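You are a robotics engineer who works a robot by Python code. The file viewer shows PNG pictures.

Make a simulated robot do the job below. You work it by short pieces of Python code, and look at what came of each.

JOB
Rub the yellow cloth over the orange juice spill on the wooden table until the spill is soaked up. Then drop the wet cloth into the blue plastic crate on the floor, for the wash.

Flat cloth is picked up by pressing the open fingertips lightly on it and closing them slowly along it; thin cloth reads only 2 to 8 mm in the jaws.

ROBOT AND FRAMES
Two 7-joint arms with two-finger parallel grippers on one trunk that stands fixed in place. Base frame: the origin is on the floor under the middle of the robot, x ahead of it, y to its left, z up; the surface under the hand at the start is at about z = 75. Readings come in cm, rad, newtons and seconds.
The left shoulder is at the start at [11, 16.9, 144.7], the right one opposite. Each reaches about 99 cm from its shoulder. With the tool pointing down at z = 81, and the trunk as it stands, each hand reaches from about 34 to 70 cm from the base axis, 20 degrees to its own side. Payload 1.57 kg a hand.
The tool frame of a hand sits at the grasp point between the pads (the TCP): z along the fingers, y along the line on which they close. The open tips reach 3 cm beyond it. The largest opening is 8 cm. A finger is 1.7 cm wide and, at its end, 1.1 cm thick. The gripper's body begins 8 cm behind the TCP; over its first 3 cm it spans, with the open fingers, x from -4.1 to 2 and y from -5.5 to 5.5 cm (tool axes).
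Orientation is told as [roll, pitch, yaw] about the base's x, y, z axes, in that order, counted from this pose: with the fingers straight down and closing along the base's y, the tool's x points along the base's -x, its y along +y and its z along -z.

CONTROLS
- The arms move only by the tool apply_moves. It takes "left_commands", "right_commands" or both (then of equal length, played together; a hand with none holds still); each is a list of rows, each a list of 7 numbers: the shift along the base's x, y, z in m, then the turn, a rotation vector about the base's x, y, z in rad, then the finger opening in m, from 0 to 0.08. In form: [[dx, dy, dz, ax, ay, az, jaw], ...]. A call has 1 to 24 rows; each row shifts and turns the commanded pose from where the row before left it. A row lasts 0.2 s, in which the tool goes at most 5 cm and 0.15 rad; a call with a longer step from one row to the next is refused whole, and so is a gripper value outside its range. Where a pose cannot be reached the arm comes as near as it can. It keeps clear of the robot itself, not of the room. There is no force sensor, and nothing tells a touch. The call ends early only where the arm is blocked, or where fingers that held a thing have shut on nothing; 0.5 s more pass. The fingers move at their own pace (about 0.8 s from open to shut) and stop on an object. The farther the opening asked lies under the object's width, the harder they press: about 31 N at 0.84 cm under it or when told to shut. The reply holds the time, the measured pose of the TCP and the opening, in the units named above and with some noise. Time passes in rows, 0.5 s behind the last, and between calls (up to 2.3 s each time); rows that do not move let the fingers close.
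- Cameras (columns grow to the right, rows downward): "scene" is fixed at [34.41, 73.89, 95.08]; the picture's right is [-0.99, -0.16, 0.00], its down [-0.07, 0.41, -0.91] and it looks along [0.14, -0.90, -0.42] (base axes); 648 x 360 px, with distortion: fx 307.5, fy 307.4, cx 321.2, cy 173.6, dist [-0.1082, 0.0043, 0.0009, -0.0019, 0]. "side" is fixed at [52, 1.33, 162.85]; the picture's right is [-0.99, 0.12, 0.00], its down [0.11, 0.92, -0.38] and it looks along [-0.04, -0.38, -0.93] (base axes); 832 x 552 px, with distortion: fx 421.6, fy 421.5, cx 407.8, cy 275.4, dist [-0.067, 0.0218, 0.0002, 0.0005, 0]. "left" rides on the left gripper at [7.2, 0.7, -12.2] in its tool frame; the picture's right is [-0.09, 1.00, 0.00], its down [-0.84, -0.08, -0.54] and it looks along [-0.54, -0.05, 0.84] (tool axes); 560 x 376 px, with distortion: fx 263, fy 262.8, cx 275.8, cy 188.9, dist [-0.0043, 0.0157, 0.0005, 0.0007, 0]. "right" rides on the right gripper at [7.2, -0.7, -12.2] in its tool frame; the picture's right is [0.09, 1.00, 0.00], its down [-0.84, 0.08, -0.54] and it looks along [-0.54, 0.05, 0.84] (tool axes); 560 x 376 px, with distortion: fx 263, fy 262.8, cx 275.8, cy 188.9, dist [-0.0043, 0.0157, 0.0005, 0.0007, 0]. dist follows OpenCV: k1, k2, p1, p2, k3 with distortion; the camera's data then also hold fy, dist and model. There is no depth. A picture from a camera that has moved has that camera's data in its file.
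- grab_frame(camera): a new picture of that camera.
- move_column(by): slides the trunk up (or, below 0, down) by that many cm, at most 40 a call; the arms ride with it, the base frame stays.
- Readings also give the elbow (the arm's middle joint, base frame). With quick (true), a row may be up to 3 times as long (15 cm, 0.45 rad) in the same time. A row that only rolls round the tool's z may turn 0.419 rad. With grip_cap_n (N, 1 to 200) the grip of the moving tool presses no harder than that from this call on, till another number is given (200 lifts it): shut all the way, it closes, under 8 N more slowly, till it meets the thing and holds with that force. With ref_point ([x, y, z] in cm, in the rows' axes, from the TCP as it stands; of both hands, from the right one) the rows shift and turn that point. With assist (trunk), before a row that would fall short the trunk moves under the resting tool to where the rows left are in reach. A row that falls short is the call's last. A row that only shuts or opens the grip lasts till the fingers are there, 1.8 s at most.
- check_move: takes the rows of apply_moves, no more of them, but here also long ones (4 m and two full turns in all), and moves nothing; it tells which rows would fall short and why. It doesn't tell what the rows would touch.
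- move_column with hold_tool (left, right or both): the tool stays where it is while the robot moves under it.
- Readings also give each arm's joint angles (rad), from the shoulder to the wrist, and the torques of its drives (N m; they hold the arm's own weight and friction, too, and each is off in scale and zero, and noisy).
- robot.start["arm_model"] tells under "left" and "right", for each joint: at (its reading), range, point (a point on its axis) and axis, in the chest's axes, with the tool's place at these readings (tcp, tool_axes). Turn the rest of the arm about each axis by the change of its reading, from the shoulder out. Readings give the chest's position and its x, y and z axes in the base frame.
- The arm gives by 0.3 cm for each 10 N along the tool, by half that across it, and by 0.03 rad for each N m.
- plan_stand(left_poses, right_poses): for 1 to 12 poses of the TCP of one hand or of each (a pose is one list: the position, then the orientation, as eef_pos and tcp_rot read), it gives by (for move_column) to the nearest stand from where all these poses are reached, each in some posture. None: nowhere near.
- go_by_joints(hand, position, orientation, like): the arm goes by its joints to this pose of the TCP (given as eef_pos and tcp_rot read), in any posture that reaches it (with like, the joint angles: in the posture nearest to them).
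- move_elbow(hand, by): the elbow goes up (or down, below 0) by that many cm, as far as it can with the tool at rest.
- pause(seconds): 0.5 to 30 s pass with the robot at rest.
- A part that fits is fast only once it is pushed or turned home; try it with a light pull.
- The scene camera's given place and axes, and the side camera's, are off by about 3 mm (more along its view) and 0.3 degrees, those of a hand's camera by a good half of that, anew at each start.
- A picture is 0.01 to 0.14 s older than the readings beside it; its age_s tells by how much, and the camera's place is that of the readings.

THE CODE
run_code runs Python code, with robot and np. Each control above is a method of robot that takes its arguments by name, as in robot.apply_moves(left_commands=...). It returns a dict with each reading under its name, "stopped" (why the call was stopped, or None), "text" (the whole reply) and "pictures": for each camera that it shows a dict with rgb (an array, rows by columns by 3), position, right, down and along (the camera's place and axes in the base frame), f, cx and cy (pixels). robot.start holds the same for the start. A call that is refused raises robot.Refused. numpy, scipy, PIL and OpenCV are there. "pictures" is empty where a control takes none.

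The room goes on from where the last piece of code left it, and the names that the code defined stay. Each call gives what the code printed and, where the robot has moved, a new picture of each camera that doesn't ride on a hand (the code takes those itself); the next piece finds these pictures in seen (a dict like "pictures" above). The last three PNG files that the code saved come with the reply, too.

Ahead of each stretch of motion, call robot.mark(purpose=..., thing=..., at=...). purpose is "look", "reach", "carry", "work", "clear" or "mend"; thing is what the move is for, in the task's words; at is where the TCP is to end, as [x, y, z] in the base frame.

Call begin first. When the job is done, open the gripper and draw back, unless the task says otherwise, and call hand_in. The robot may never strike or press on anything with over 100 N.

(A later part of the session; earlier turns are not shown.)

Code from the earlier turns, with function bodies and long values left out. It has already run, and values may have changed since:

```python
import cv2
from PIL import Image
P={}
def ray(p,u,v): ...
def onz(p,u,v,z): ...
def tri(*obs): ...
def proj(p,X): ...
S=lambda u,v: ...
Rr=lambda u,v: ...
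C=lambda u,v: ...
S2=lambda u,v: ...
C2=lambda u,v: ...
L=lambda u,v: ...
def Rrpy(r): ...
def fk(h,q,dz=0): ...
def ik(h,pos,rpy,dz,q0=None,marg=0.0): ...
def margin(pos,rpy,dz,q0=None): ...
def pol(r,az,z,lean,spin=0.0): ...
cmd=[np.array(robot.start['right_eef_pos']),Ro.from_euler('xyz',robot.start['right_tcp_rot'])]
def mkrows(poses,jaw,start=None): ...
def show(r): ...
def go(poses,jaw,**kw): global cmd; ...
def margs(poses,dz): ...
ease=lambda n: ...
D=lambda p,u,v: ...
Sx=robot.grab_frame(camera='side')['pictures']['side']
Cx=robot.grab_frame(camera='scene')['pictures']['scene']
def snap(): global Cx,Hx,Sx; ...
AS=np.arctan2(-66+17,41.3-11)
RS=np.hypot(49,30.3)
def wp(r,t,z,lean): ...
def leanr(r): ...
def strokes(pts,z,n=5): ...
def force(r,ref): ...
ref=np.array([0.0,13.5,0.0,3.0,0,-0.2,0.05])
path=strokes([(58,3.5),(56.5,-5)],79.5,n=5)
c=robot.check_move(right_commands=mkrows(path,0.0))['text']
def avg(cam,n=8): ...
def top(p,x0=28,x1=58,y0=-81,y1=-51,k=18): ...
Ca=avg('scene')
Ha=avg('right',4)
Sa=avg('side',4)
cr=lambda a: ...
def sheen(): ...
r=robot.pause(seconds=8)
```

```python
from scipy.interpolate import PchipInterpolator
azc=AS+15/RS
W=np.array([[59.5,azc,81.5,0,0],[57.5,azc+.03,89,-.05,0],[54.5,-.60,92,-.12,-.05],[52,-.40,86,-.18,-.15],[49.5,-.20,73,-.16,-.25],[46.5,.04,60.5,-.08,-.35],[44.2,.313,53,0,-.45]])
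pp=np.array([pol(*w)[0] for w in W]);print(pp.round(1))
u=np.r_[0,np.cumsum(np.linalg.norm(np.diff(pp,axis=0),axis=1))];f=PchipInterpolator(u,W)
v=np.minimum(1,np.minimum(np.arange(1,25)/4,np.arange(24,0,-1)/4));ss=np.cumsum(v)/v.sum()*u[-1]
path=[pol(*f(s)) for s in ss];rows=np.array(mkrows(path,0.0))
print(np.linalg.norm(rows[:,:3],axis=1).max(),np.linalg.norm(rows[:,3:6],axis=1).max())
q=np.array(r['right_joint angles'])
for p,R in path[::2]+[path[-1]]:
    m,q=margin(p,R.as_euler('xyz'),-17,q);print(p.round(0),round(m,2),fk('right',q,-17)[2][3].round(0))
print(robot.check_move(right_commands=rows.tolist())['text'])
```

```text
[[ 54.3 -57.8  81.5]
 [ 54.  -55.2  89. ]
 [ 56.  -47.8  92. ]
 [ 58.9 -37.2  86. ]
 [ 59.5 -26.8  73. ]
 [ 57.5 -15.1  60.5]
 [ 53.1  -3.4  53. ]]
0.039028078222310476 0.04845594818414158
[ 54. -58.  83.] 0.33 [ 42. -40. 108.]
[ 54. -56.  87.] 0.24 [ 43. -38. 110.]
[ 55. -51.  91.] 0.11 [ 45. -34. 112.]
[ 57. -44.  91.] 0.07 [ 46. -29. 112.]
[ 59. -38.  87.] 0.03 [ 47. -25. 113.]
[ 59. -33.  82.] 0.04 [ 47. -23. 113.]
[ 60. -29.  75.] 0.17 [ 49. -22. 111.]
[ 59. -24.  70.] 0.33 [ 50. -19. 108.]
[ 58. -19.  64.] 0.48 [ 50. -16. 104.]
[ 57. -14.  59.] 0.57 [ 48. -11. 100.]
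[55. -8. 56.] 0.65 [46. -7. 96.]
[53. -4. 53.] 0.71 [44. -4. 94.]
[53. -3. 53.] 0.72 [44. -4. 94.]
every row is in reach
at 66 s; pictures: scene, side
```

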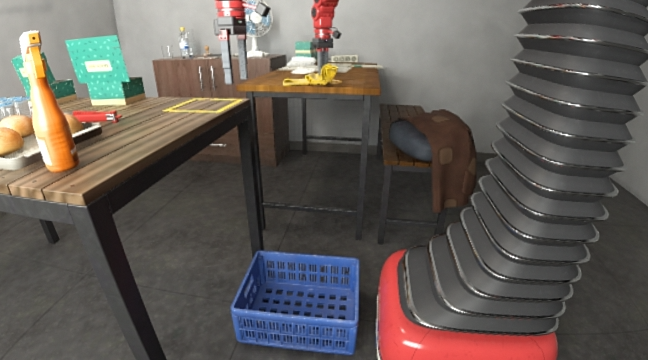

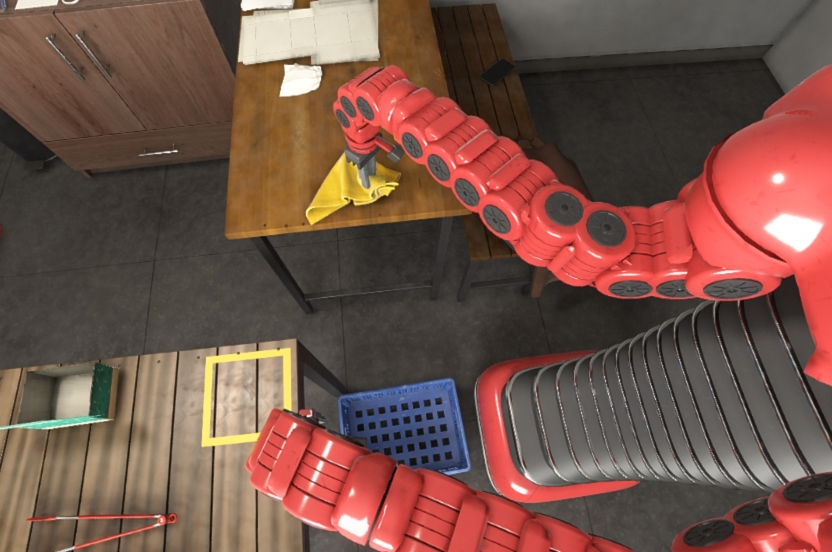

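```python
robot.mark(purpose='carry',thing='wet yellow cloth',at=path[-1][0].round(1).tolist())
r=go(path,0.0)
def snap2():
    global Hx,Sx,Cx
    Hx=robot.grab_frame(camera='right')['pictures']['right']
    Sx=robot.grab_frame(camera='side')['pictures']['side'];Cx=robot.grab_frame(camera='scene')['pictures']['scene']
    Image.fromarray(Hx['rgb']).resize((1120,752),Image.LANCZOS).save('h.png')
    Image.fromarray(Sx['rgb']).crop((220,40,500,260)).resize((1120,880),Image.LANCZOS).save('s.png')
    Image.fromarray(Cx['rgb']).crop((180,100,420,360)).resize((960,1040),Image.LANCZOS).save('c.png')
snap2()
```

```text
stopped None t 72.0
  right_eef_pos [52.87, -3.61, 53.19]
  right_tcp_rot [0.002, 0.005, -0.137]
  right_grip_width 1.21
  right_joint angles [-0.621, 0.445, 0.201, -0.225, 0.209, -0.155, 0.18]
  right_joint torques [-0.13, 14.49, 0.98, 2.22, -0.11, 0.16, -0.3]
  right_elbow [45.3, -3.99, 96.32]
  chest position [0.49, 0.01, 119.12]
  left_eef_pos [67.11, -0.26, 86.92]
  cmd [53.05 -3.39 53.  ] [ 0.     0.    -0.137]
at 72 s; pictures: scene, side, h.png, s.png, c.png
```

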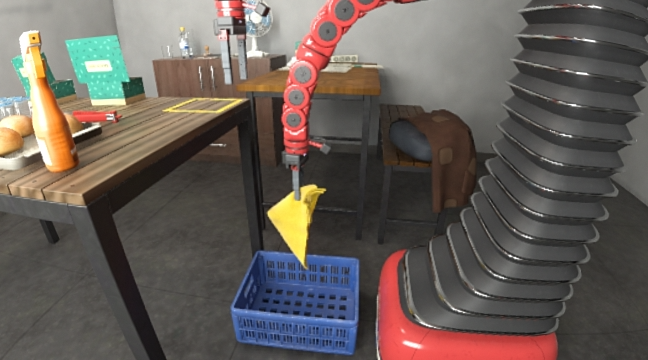

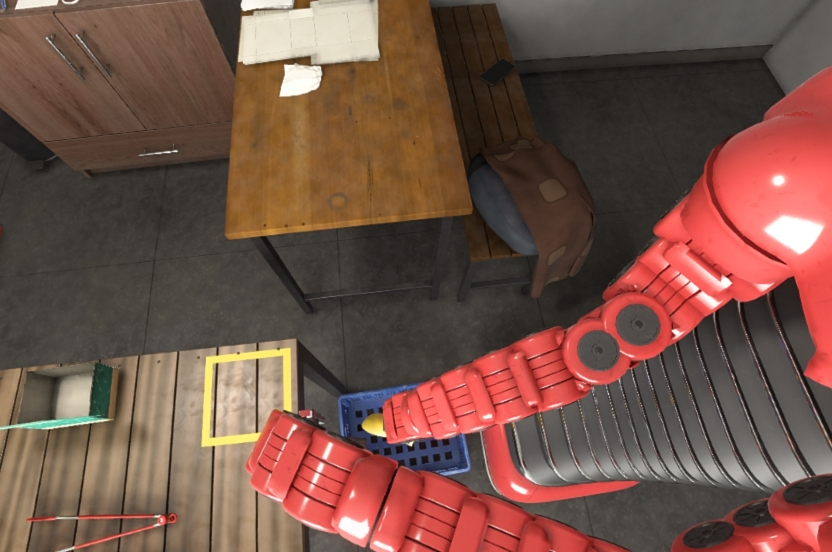

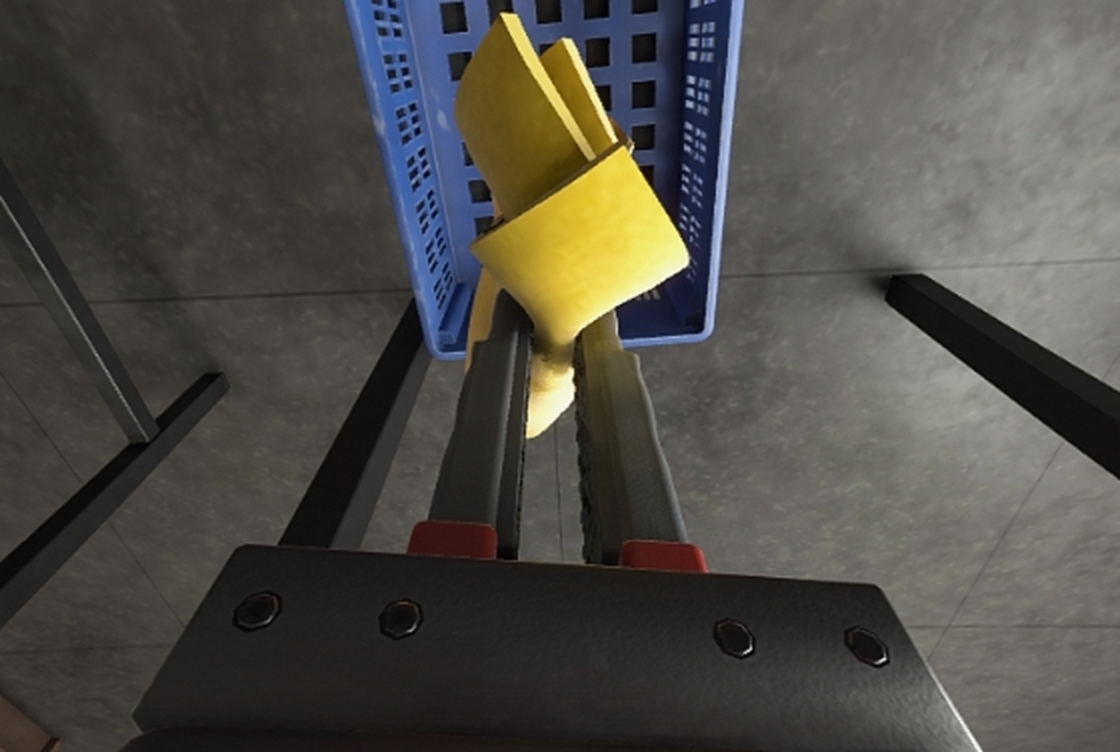

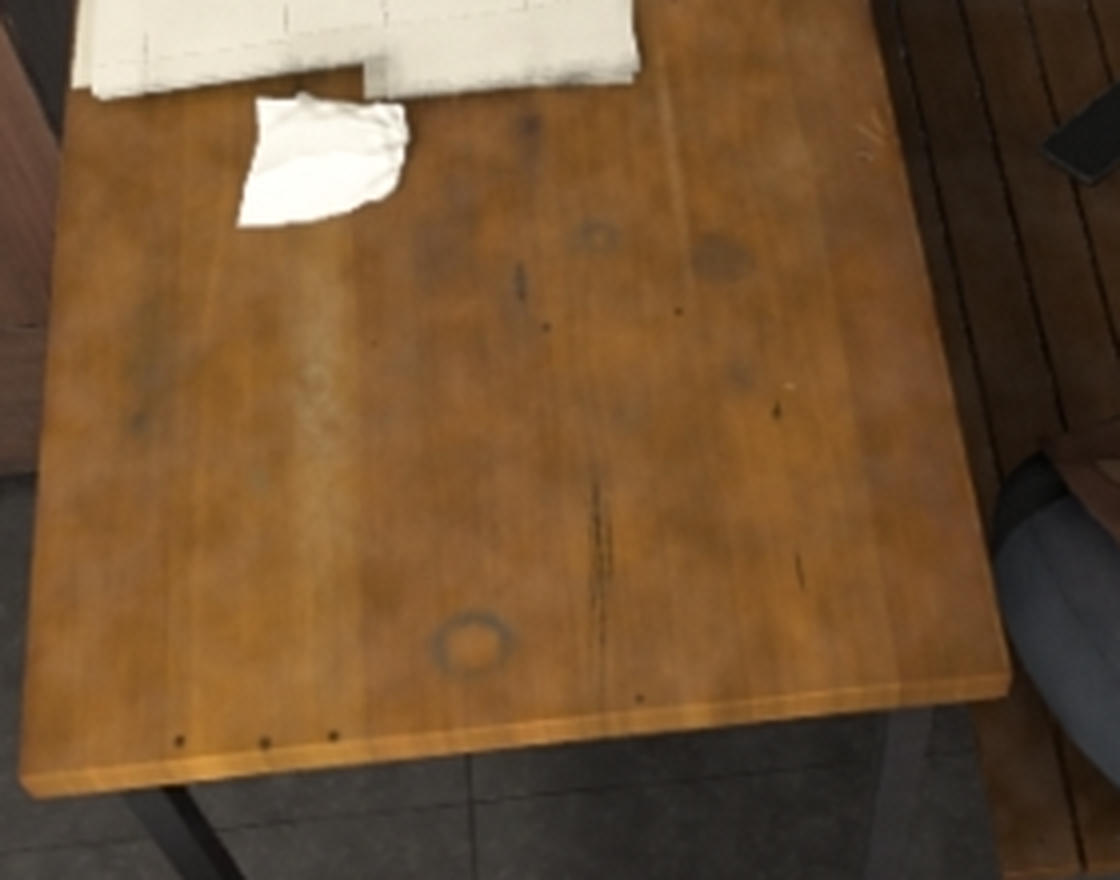

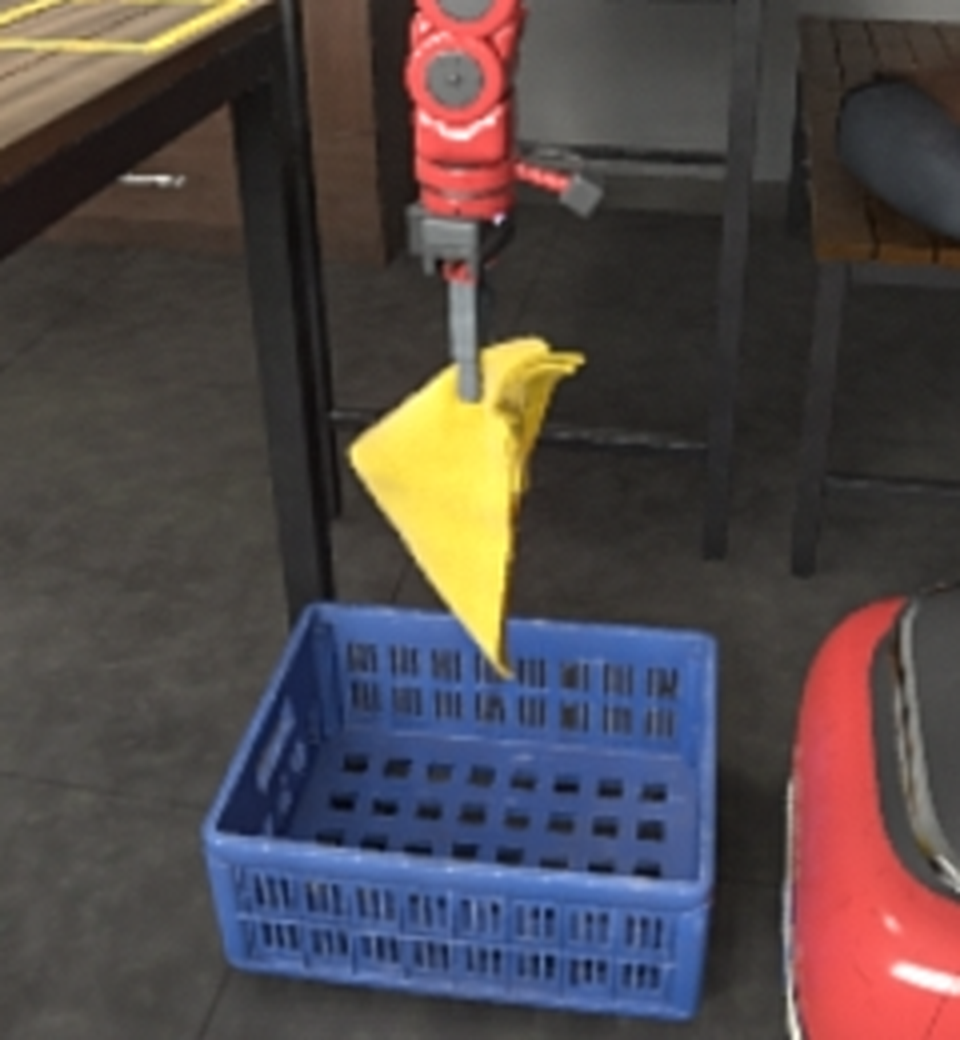

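```python
p0=cmd[0].copy();Rc=cmd[1]
for zt in [42,44,46,48]:
    tgt=np.array([52.3,-3.0,zt])
    path=[(p0+(tgt-p0)*s,Rc) for s in ease(6)]
    c=robot.check_move(right_commands=mkrows(path,0.0))['text'];m=margs(path,-17)[-1];print(zt,c,m)
    if c.startswith('every') and m>0:break
else: raise SystemExit
robot.mark(purpose='carry',thing='wet yellow cloth',at=tgt.tolist())
r=go(path,0.0)
if r['stopped'] is None and np.linalg.norm(np.array(r['right_eef_pos'])-tgt)<2:
    robot.mark(purpose='clear',thing='wet yellow cloth',at=tgt.tolist())
    r=go([tuple(cmd)]*2,0.08)
snap2()
```

```text
42 right hand would fall short: row 4, 5, 6 (row 4: the arm can't take that pose from this posture; short by 1.5 cm and 0.0 rad; the last pose is in reach with the trunk moved by -10.0 cm; with assist the robot looks for a place from which the rows are in reach) -5.27
44 right hand would fall short: row 5, 6 (row 5: the arm is stretched; short by 1.7 cm and 0.0 rad; the last pose is in reach with the trunk moved by -10.0 cm; with assist the robot looks for a place from which the rows are in reach) -3.72
46 every row is in reach -2.21
48 every row is in reach -0.74
Traceback (most recent call last):
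  File "code21", line 8, in <module>
    else: raise SystemExit
          ^^^^^^^^^^^^^^^^
SystemExit
at 74 s; pictures: scene, side
```

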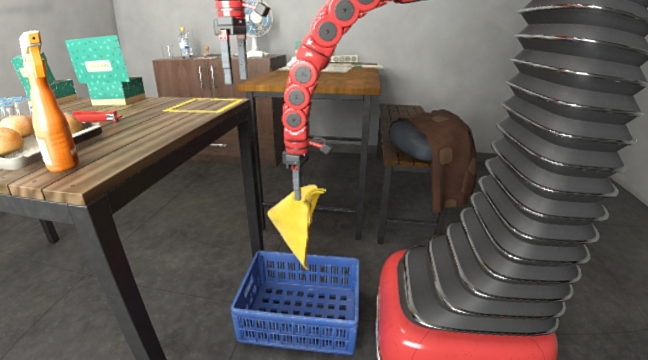

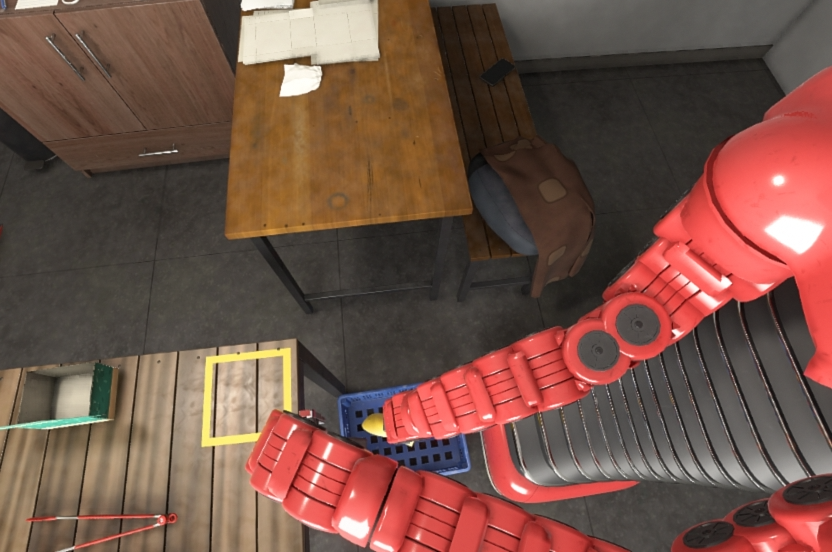

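```python
robot.mark(purpose='carry',thing='wet yellow cloth',at=[53.0,-3.4,41.0])
r=robot.move_column(by=-12);cmd[0][2]-=12;show(r)
if r['stopped'] is None and np.linalg.norm(np.array(r['right_eef_pos'])-cmd[0])<2:
    robot.mark(purpose='clear',thing='wet yellow cloth',at=[53.0,-3.4,41.0])
    r=go([tuple(cmd)]*2,0.08)
snap2()
```

```text
stopped None t 75.8
  right_eef_pos [52.87, -3.55, 41.08]
  right_tcp_rot [0.002, 0.001, -0.136]
  right_grip_width 1.21
  right_joint angles [-0.665, 0.443, 0.225, -0.222, 0.234, -0.157, 0.15]
  right_joint torques [0.06, 15.19, 0.85, 1.56, -0.08, 0.29, -0.25]
  right_elbow [44.95, -3.82, 84.06]
  chest position [0.3, -0.05, 107.2]
  left_eef_pos [67.08, -0.23, 74.89]
  cmd [53.05 -3.39 41.  ] [ 0.     0.    -0.137]
stopped None t 77.0
  right_eef_pos [52.86, -3.53, 41.05]
  right_tcp_rot [0.003, 0.002, -0.14]
  right_grip_width 8.01
  right_joint angles [-0.668, 0.442, 0.227, -0.22, 0.234, -0.161, 0.157]
  right_joint torques [0.15, 13.43, 1.25, 1.01, 0.08, 0.01, -0.05]
  right_elbow [44.71, -3.41, 83.76]
  chest position [0.31, -0.05, 107.21]
  left_eef_pos [67.11, -0.2, 74.89]
  cmd [53.05 -3.39 41.  ] [ 0.     0.    -0.137]
at 77 s; pictures: scene, side, h.png, s.png, c.png
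```

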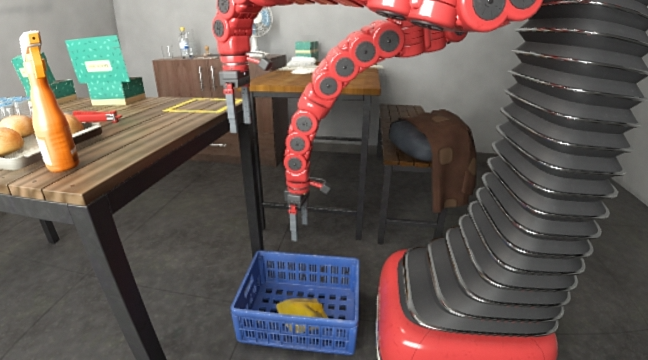

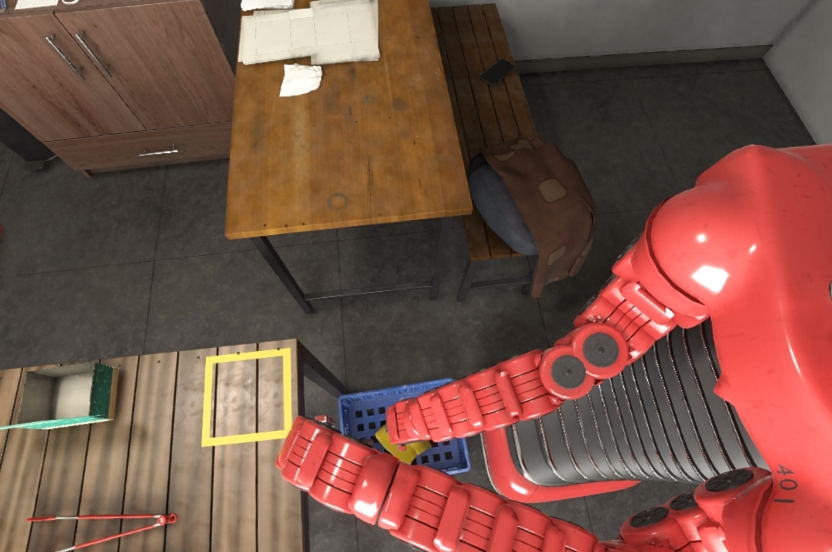

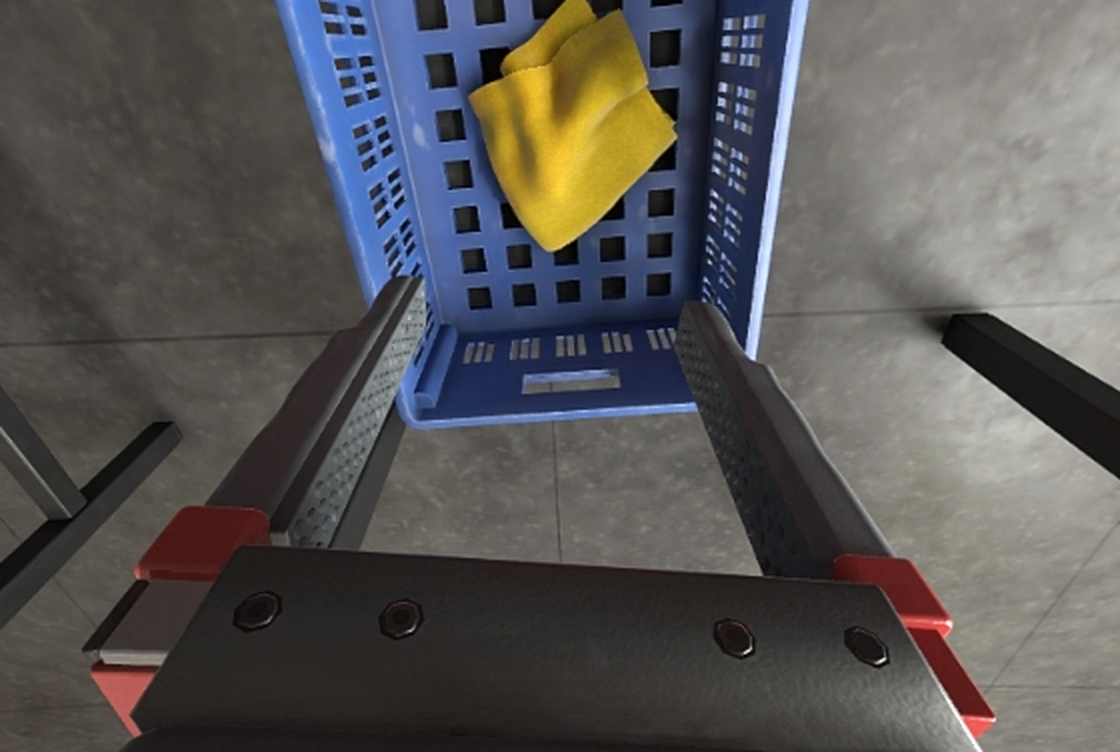

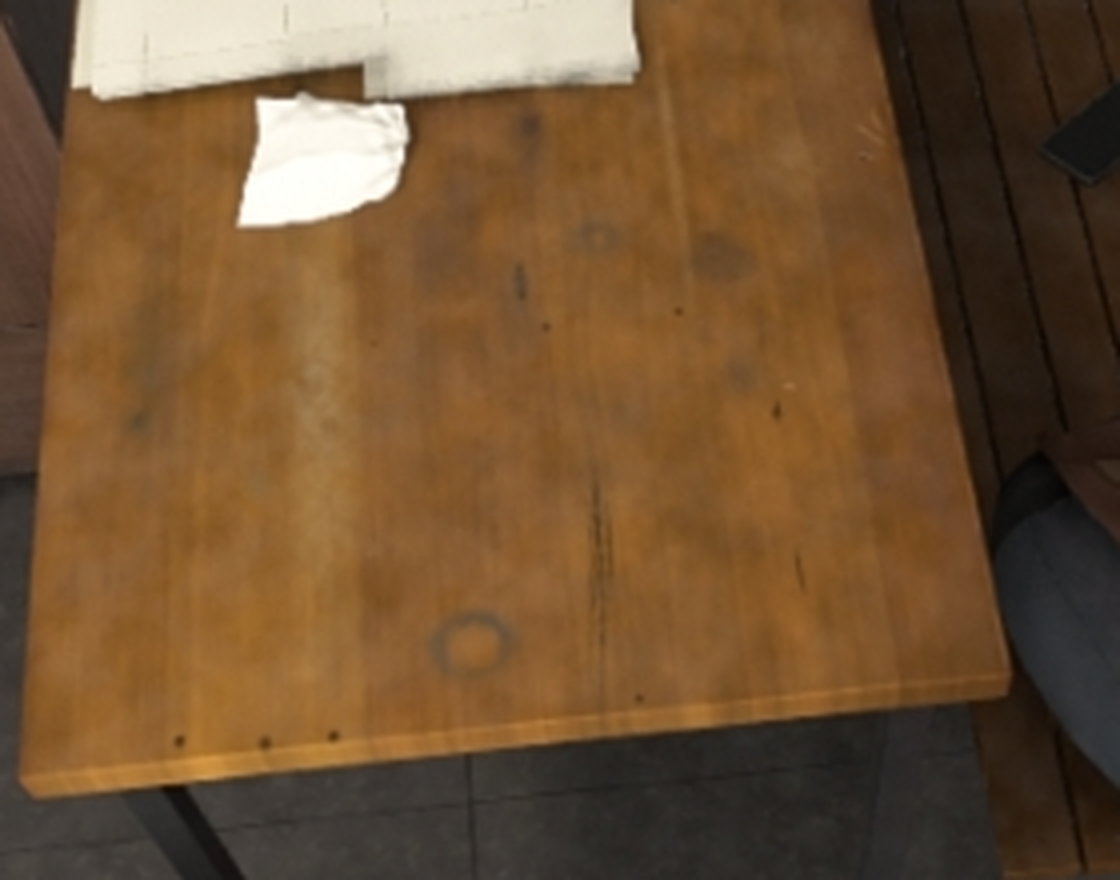

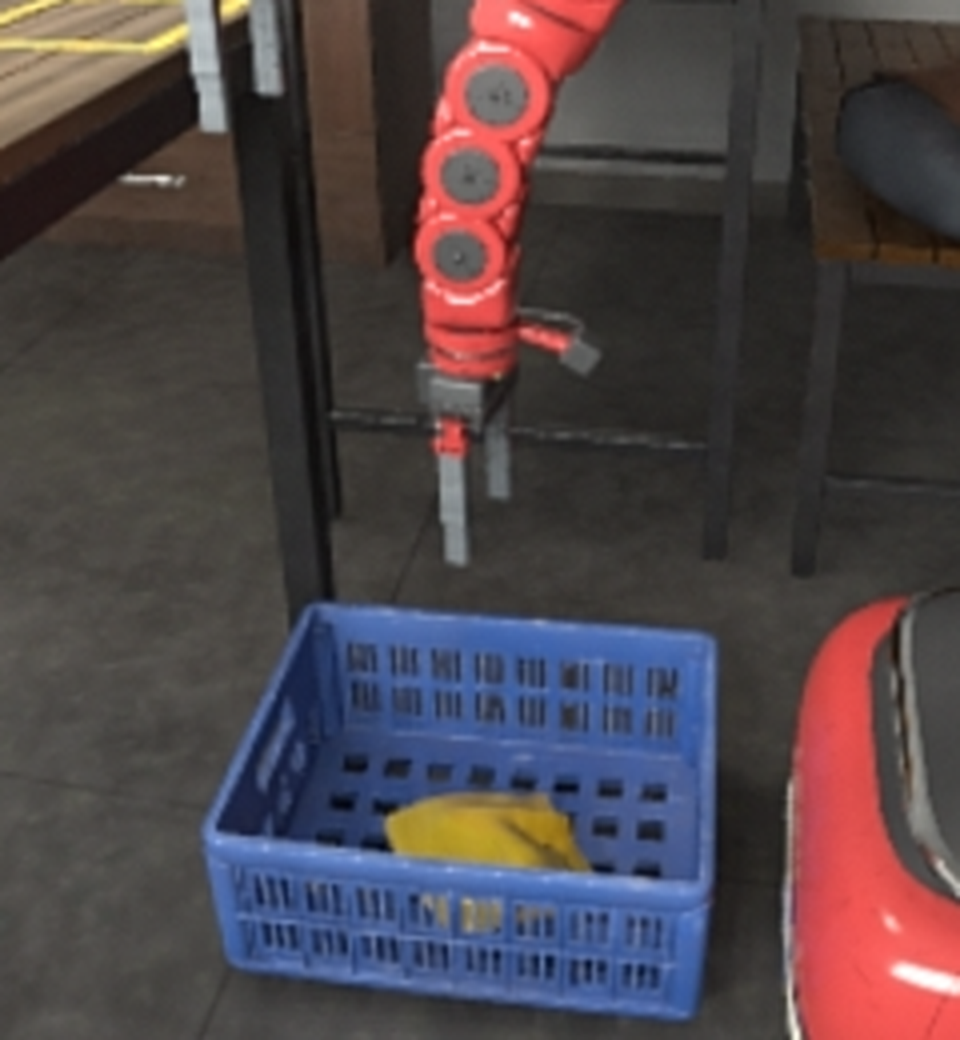

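```python
robot.mark(purpose='clear',thing='blue plastic crate',at=[53.0,-3.4,61.0])
r=robot.move_column(by=20);cmd[0][2]+=20;show(r)
snap2()
```

```text
stopped None t 80.5
  right_eef_pos [52.96, -3.46, 61.04]
  right_tcp_rot [0.003, 0.002, -0.14]
  right_grip_width 8.01
  right_joint angles [-0.635, 0.443, 0.206, -0.223, 0.215, -0.155, 0.178]
  right_joint torques [0.37, 13.82, 1.46, 2.01, 0.0, -0.05, -0.07]
  right_elbow [44.64, -4.1, 104.17]
  chest position [0.38, 0.04, 127.12]
  left_eef_pos [67.09, -0.29, 94.72]
  cmd [53.05 -3.39 61.  ] [ 0.     0.    -0.137]
at 80 s; pictures: scene, side, h.png, s.png, c.png
```

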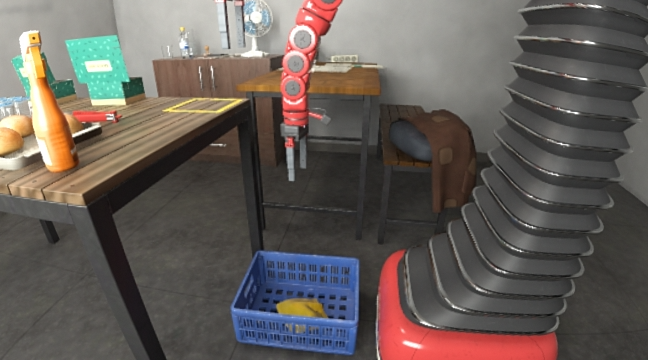

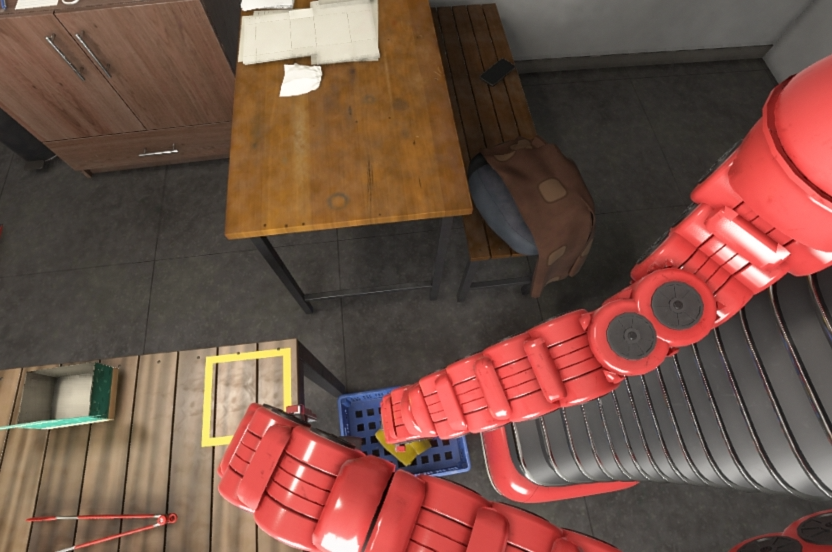

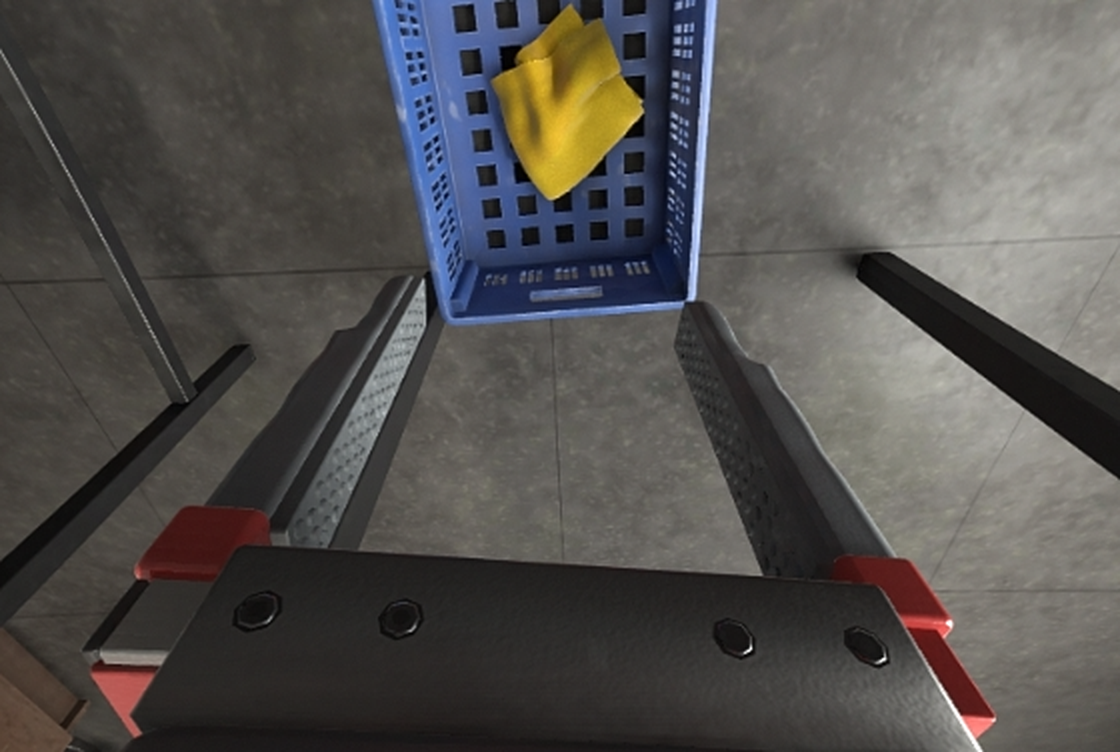

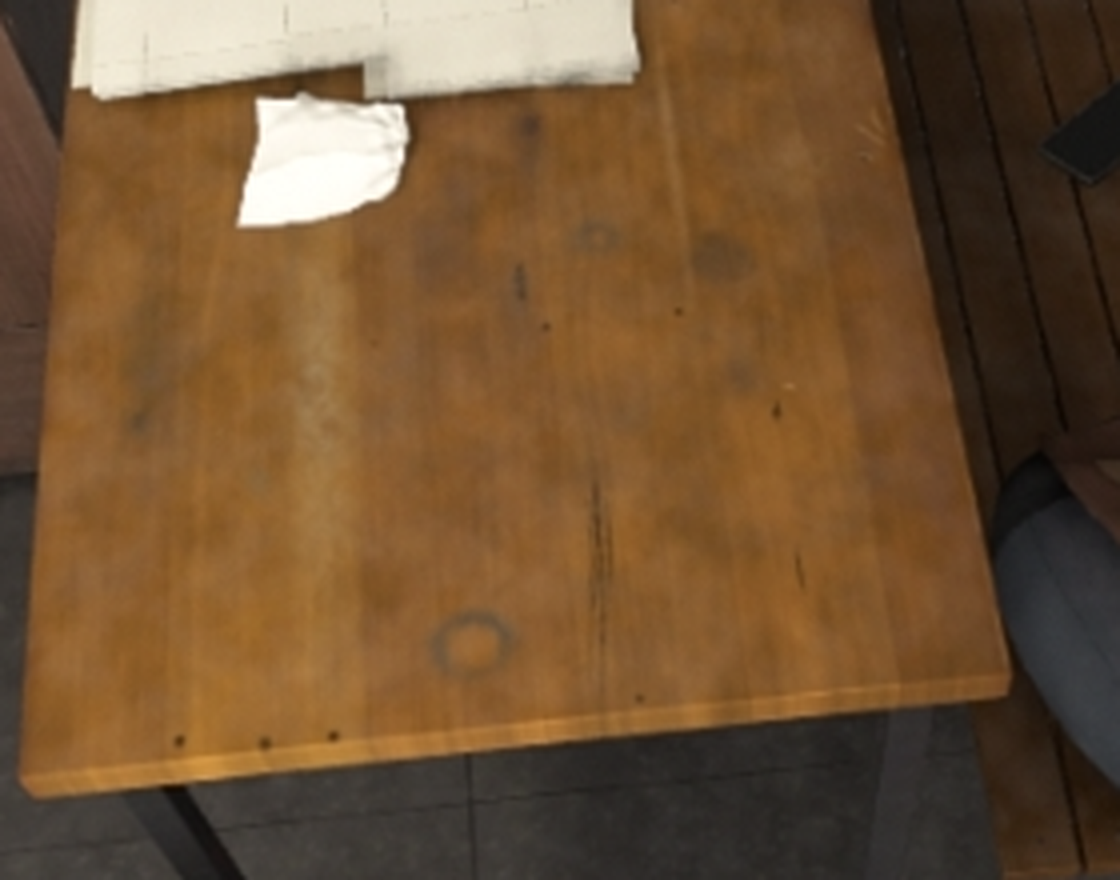

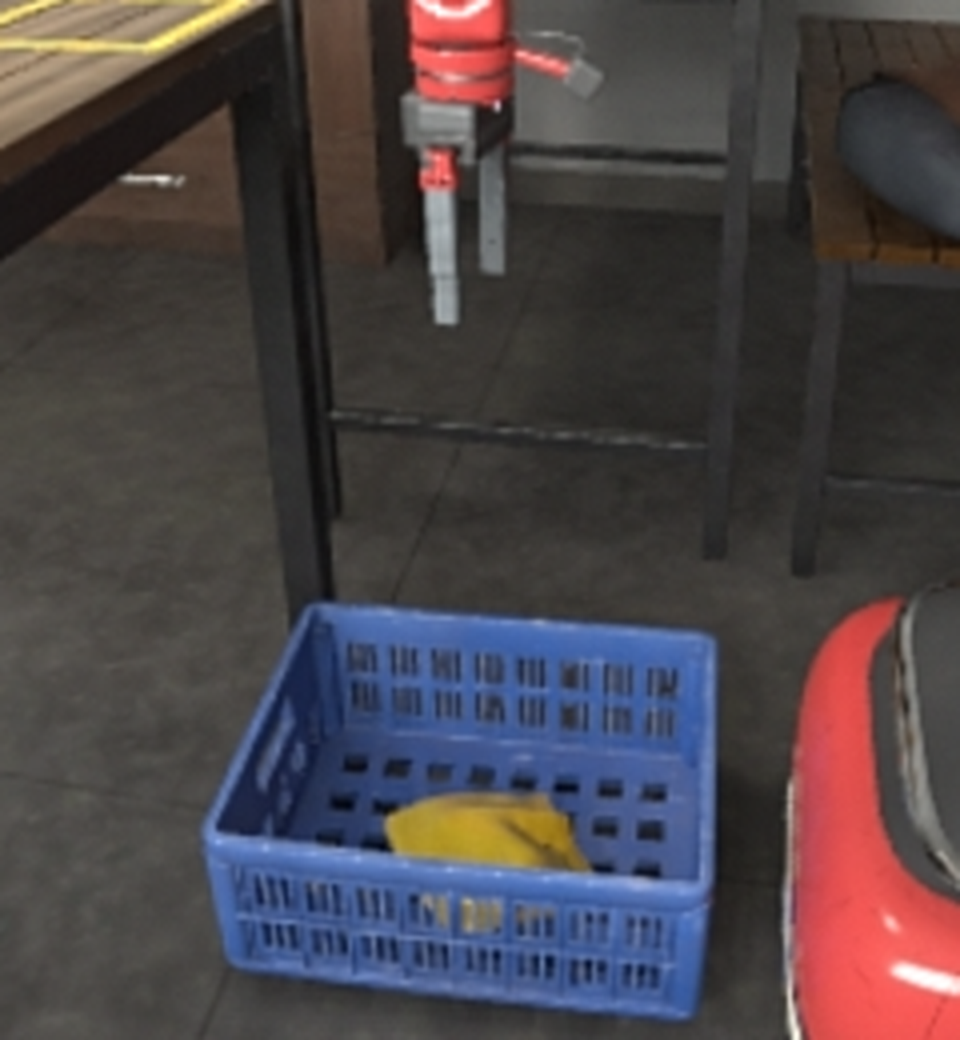

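Request:
hand_in()

```text
Handed in.
```

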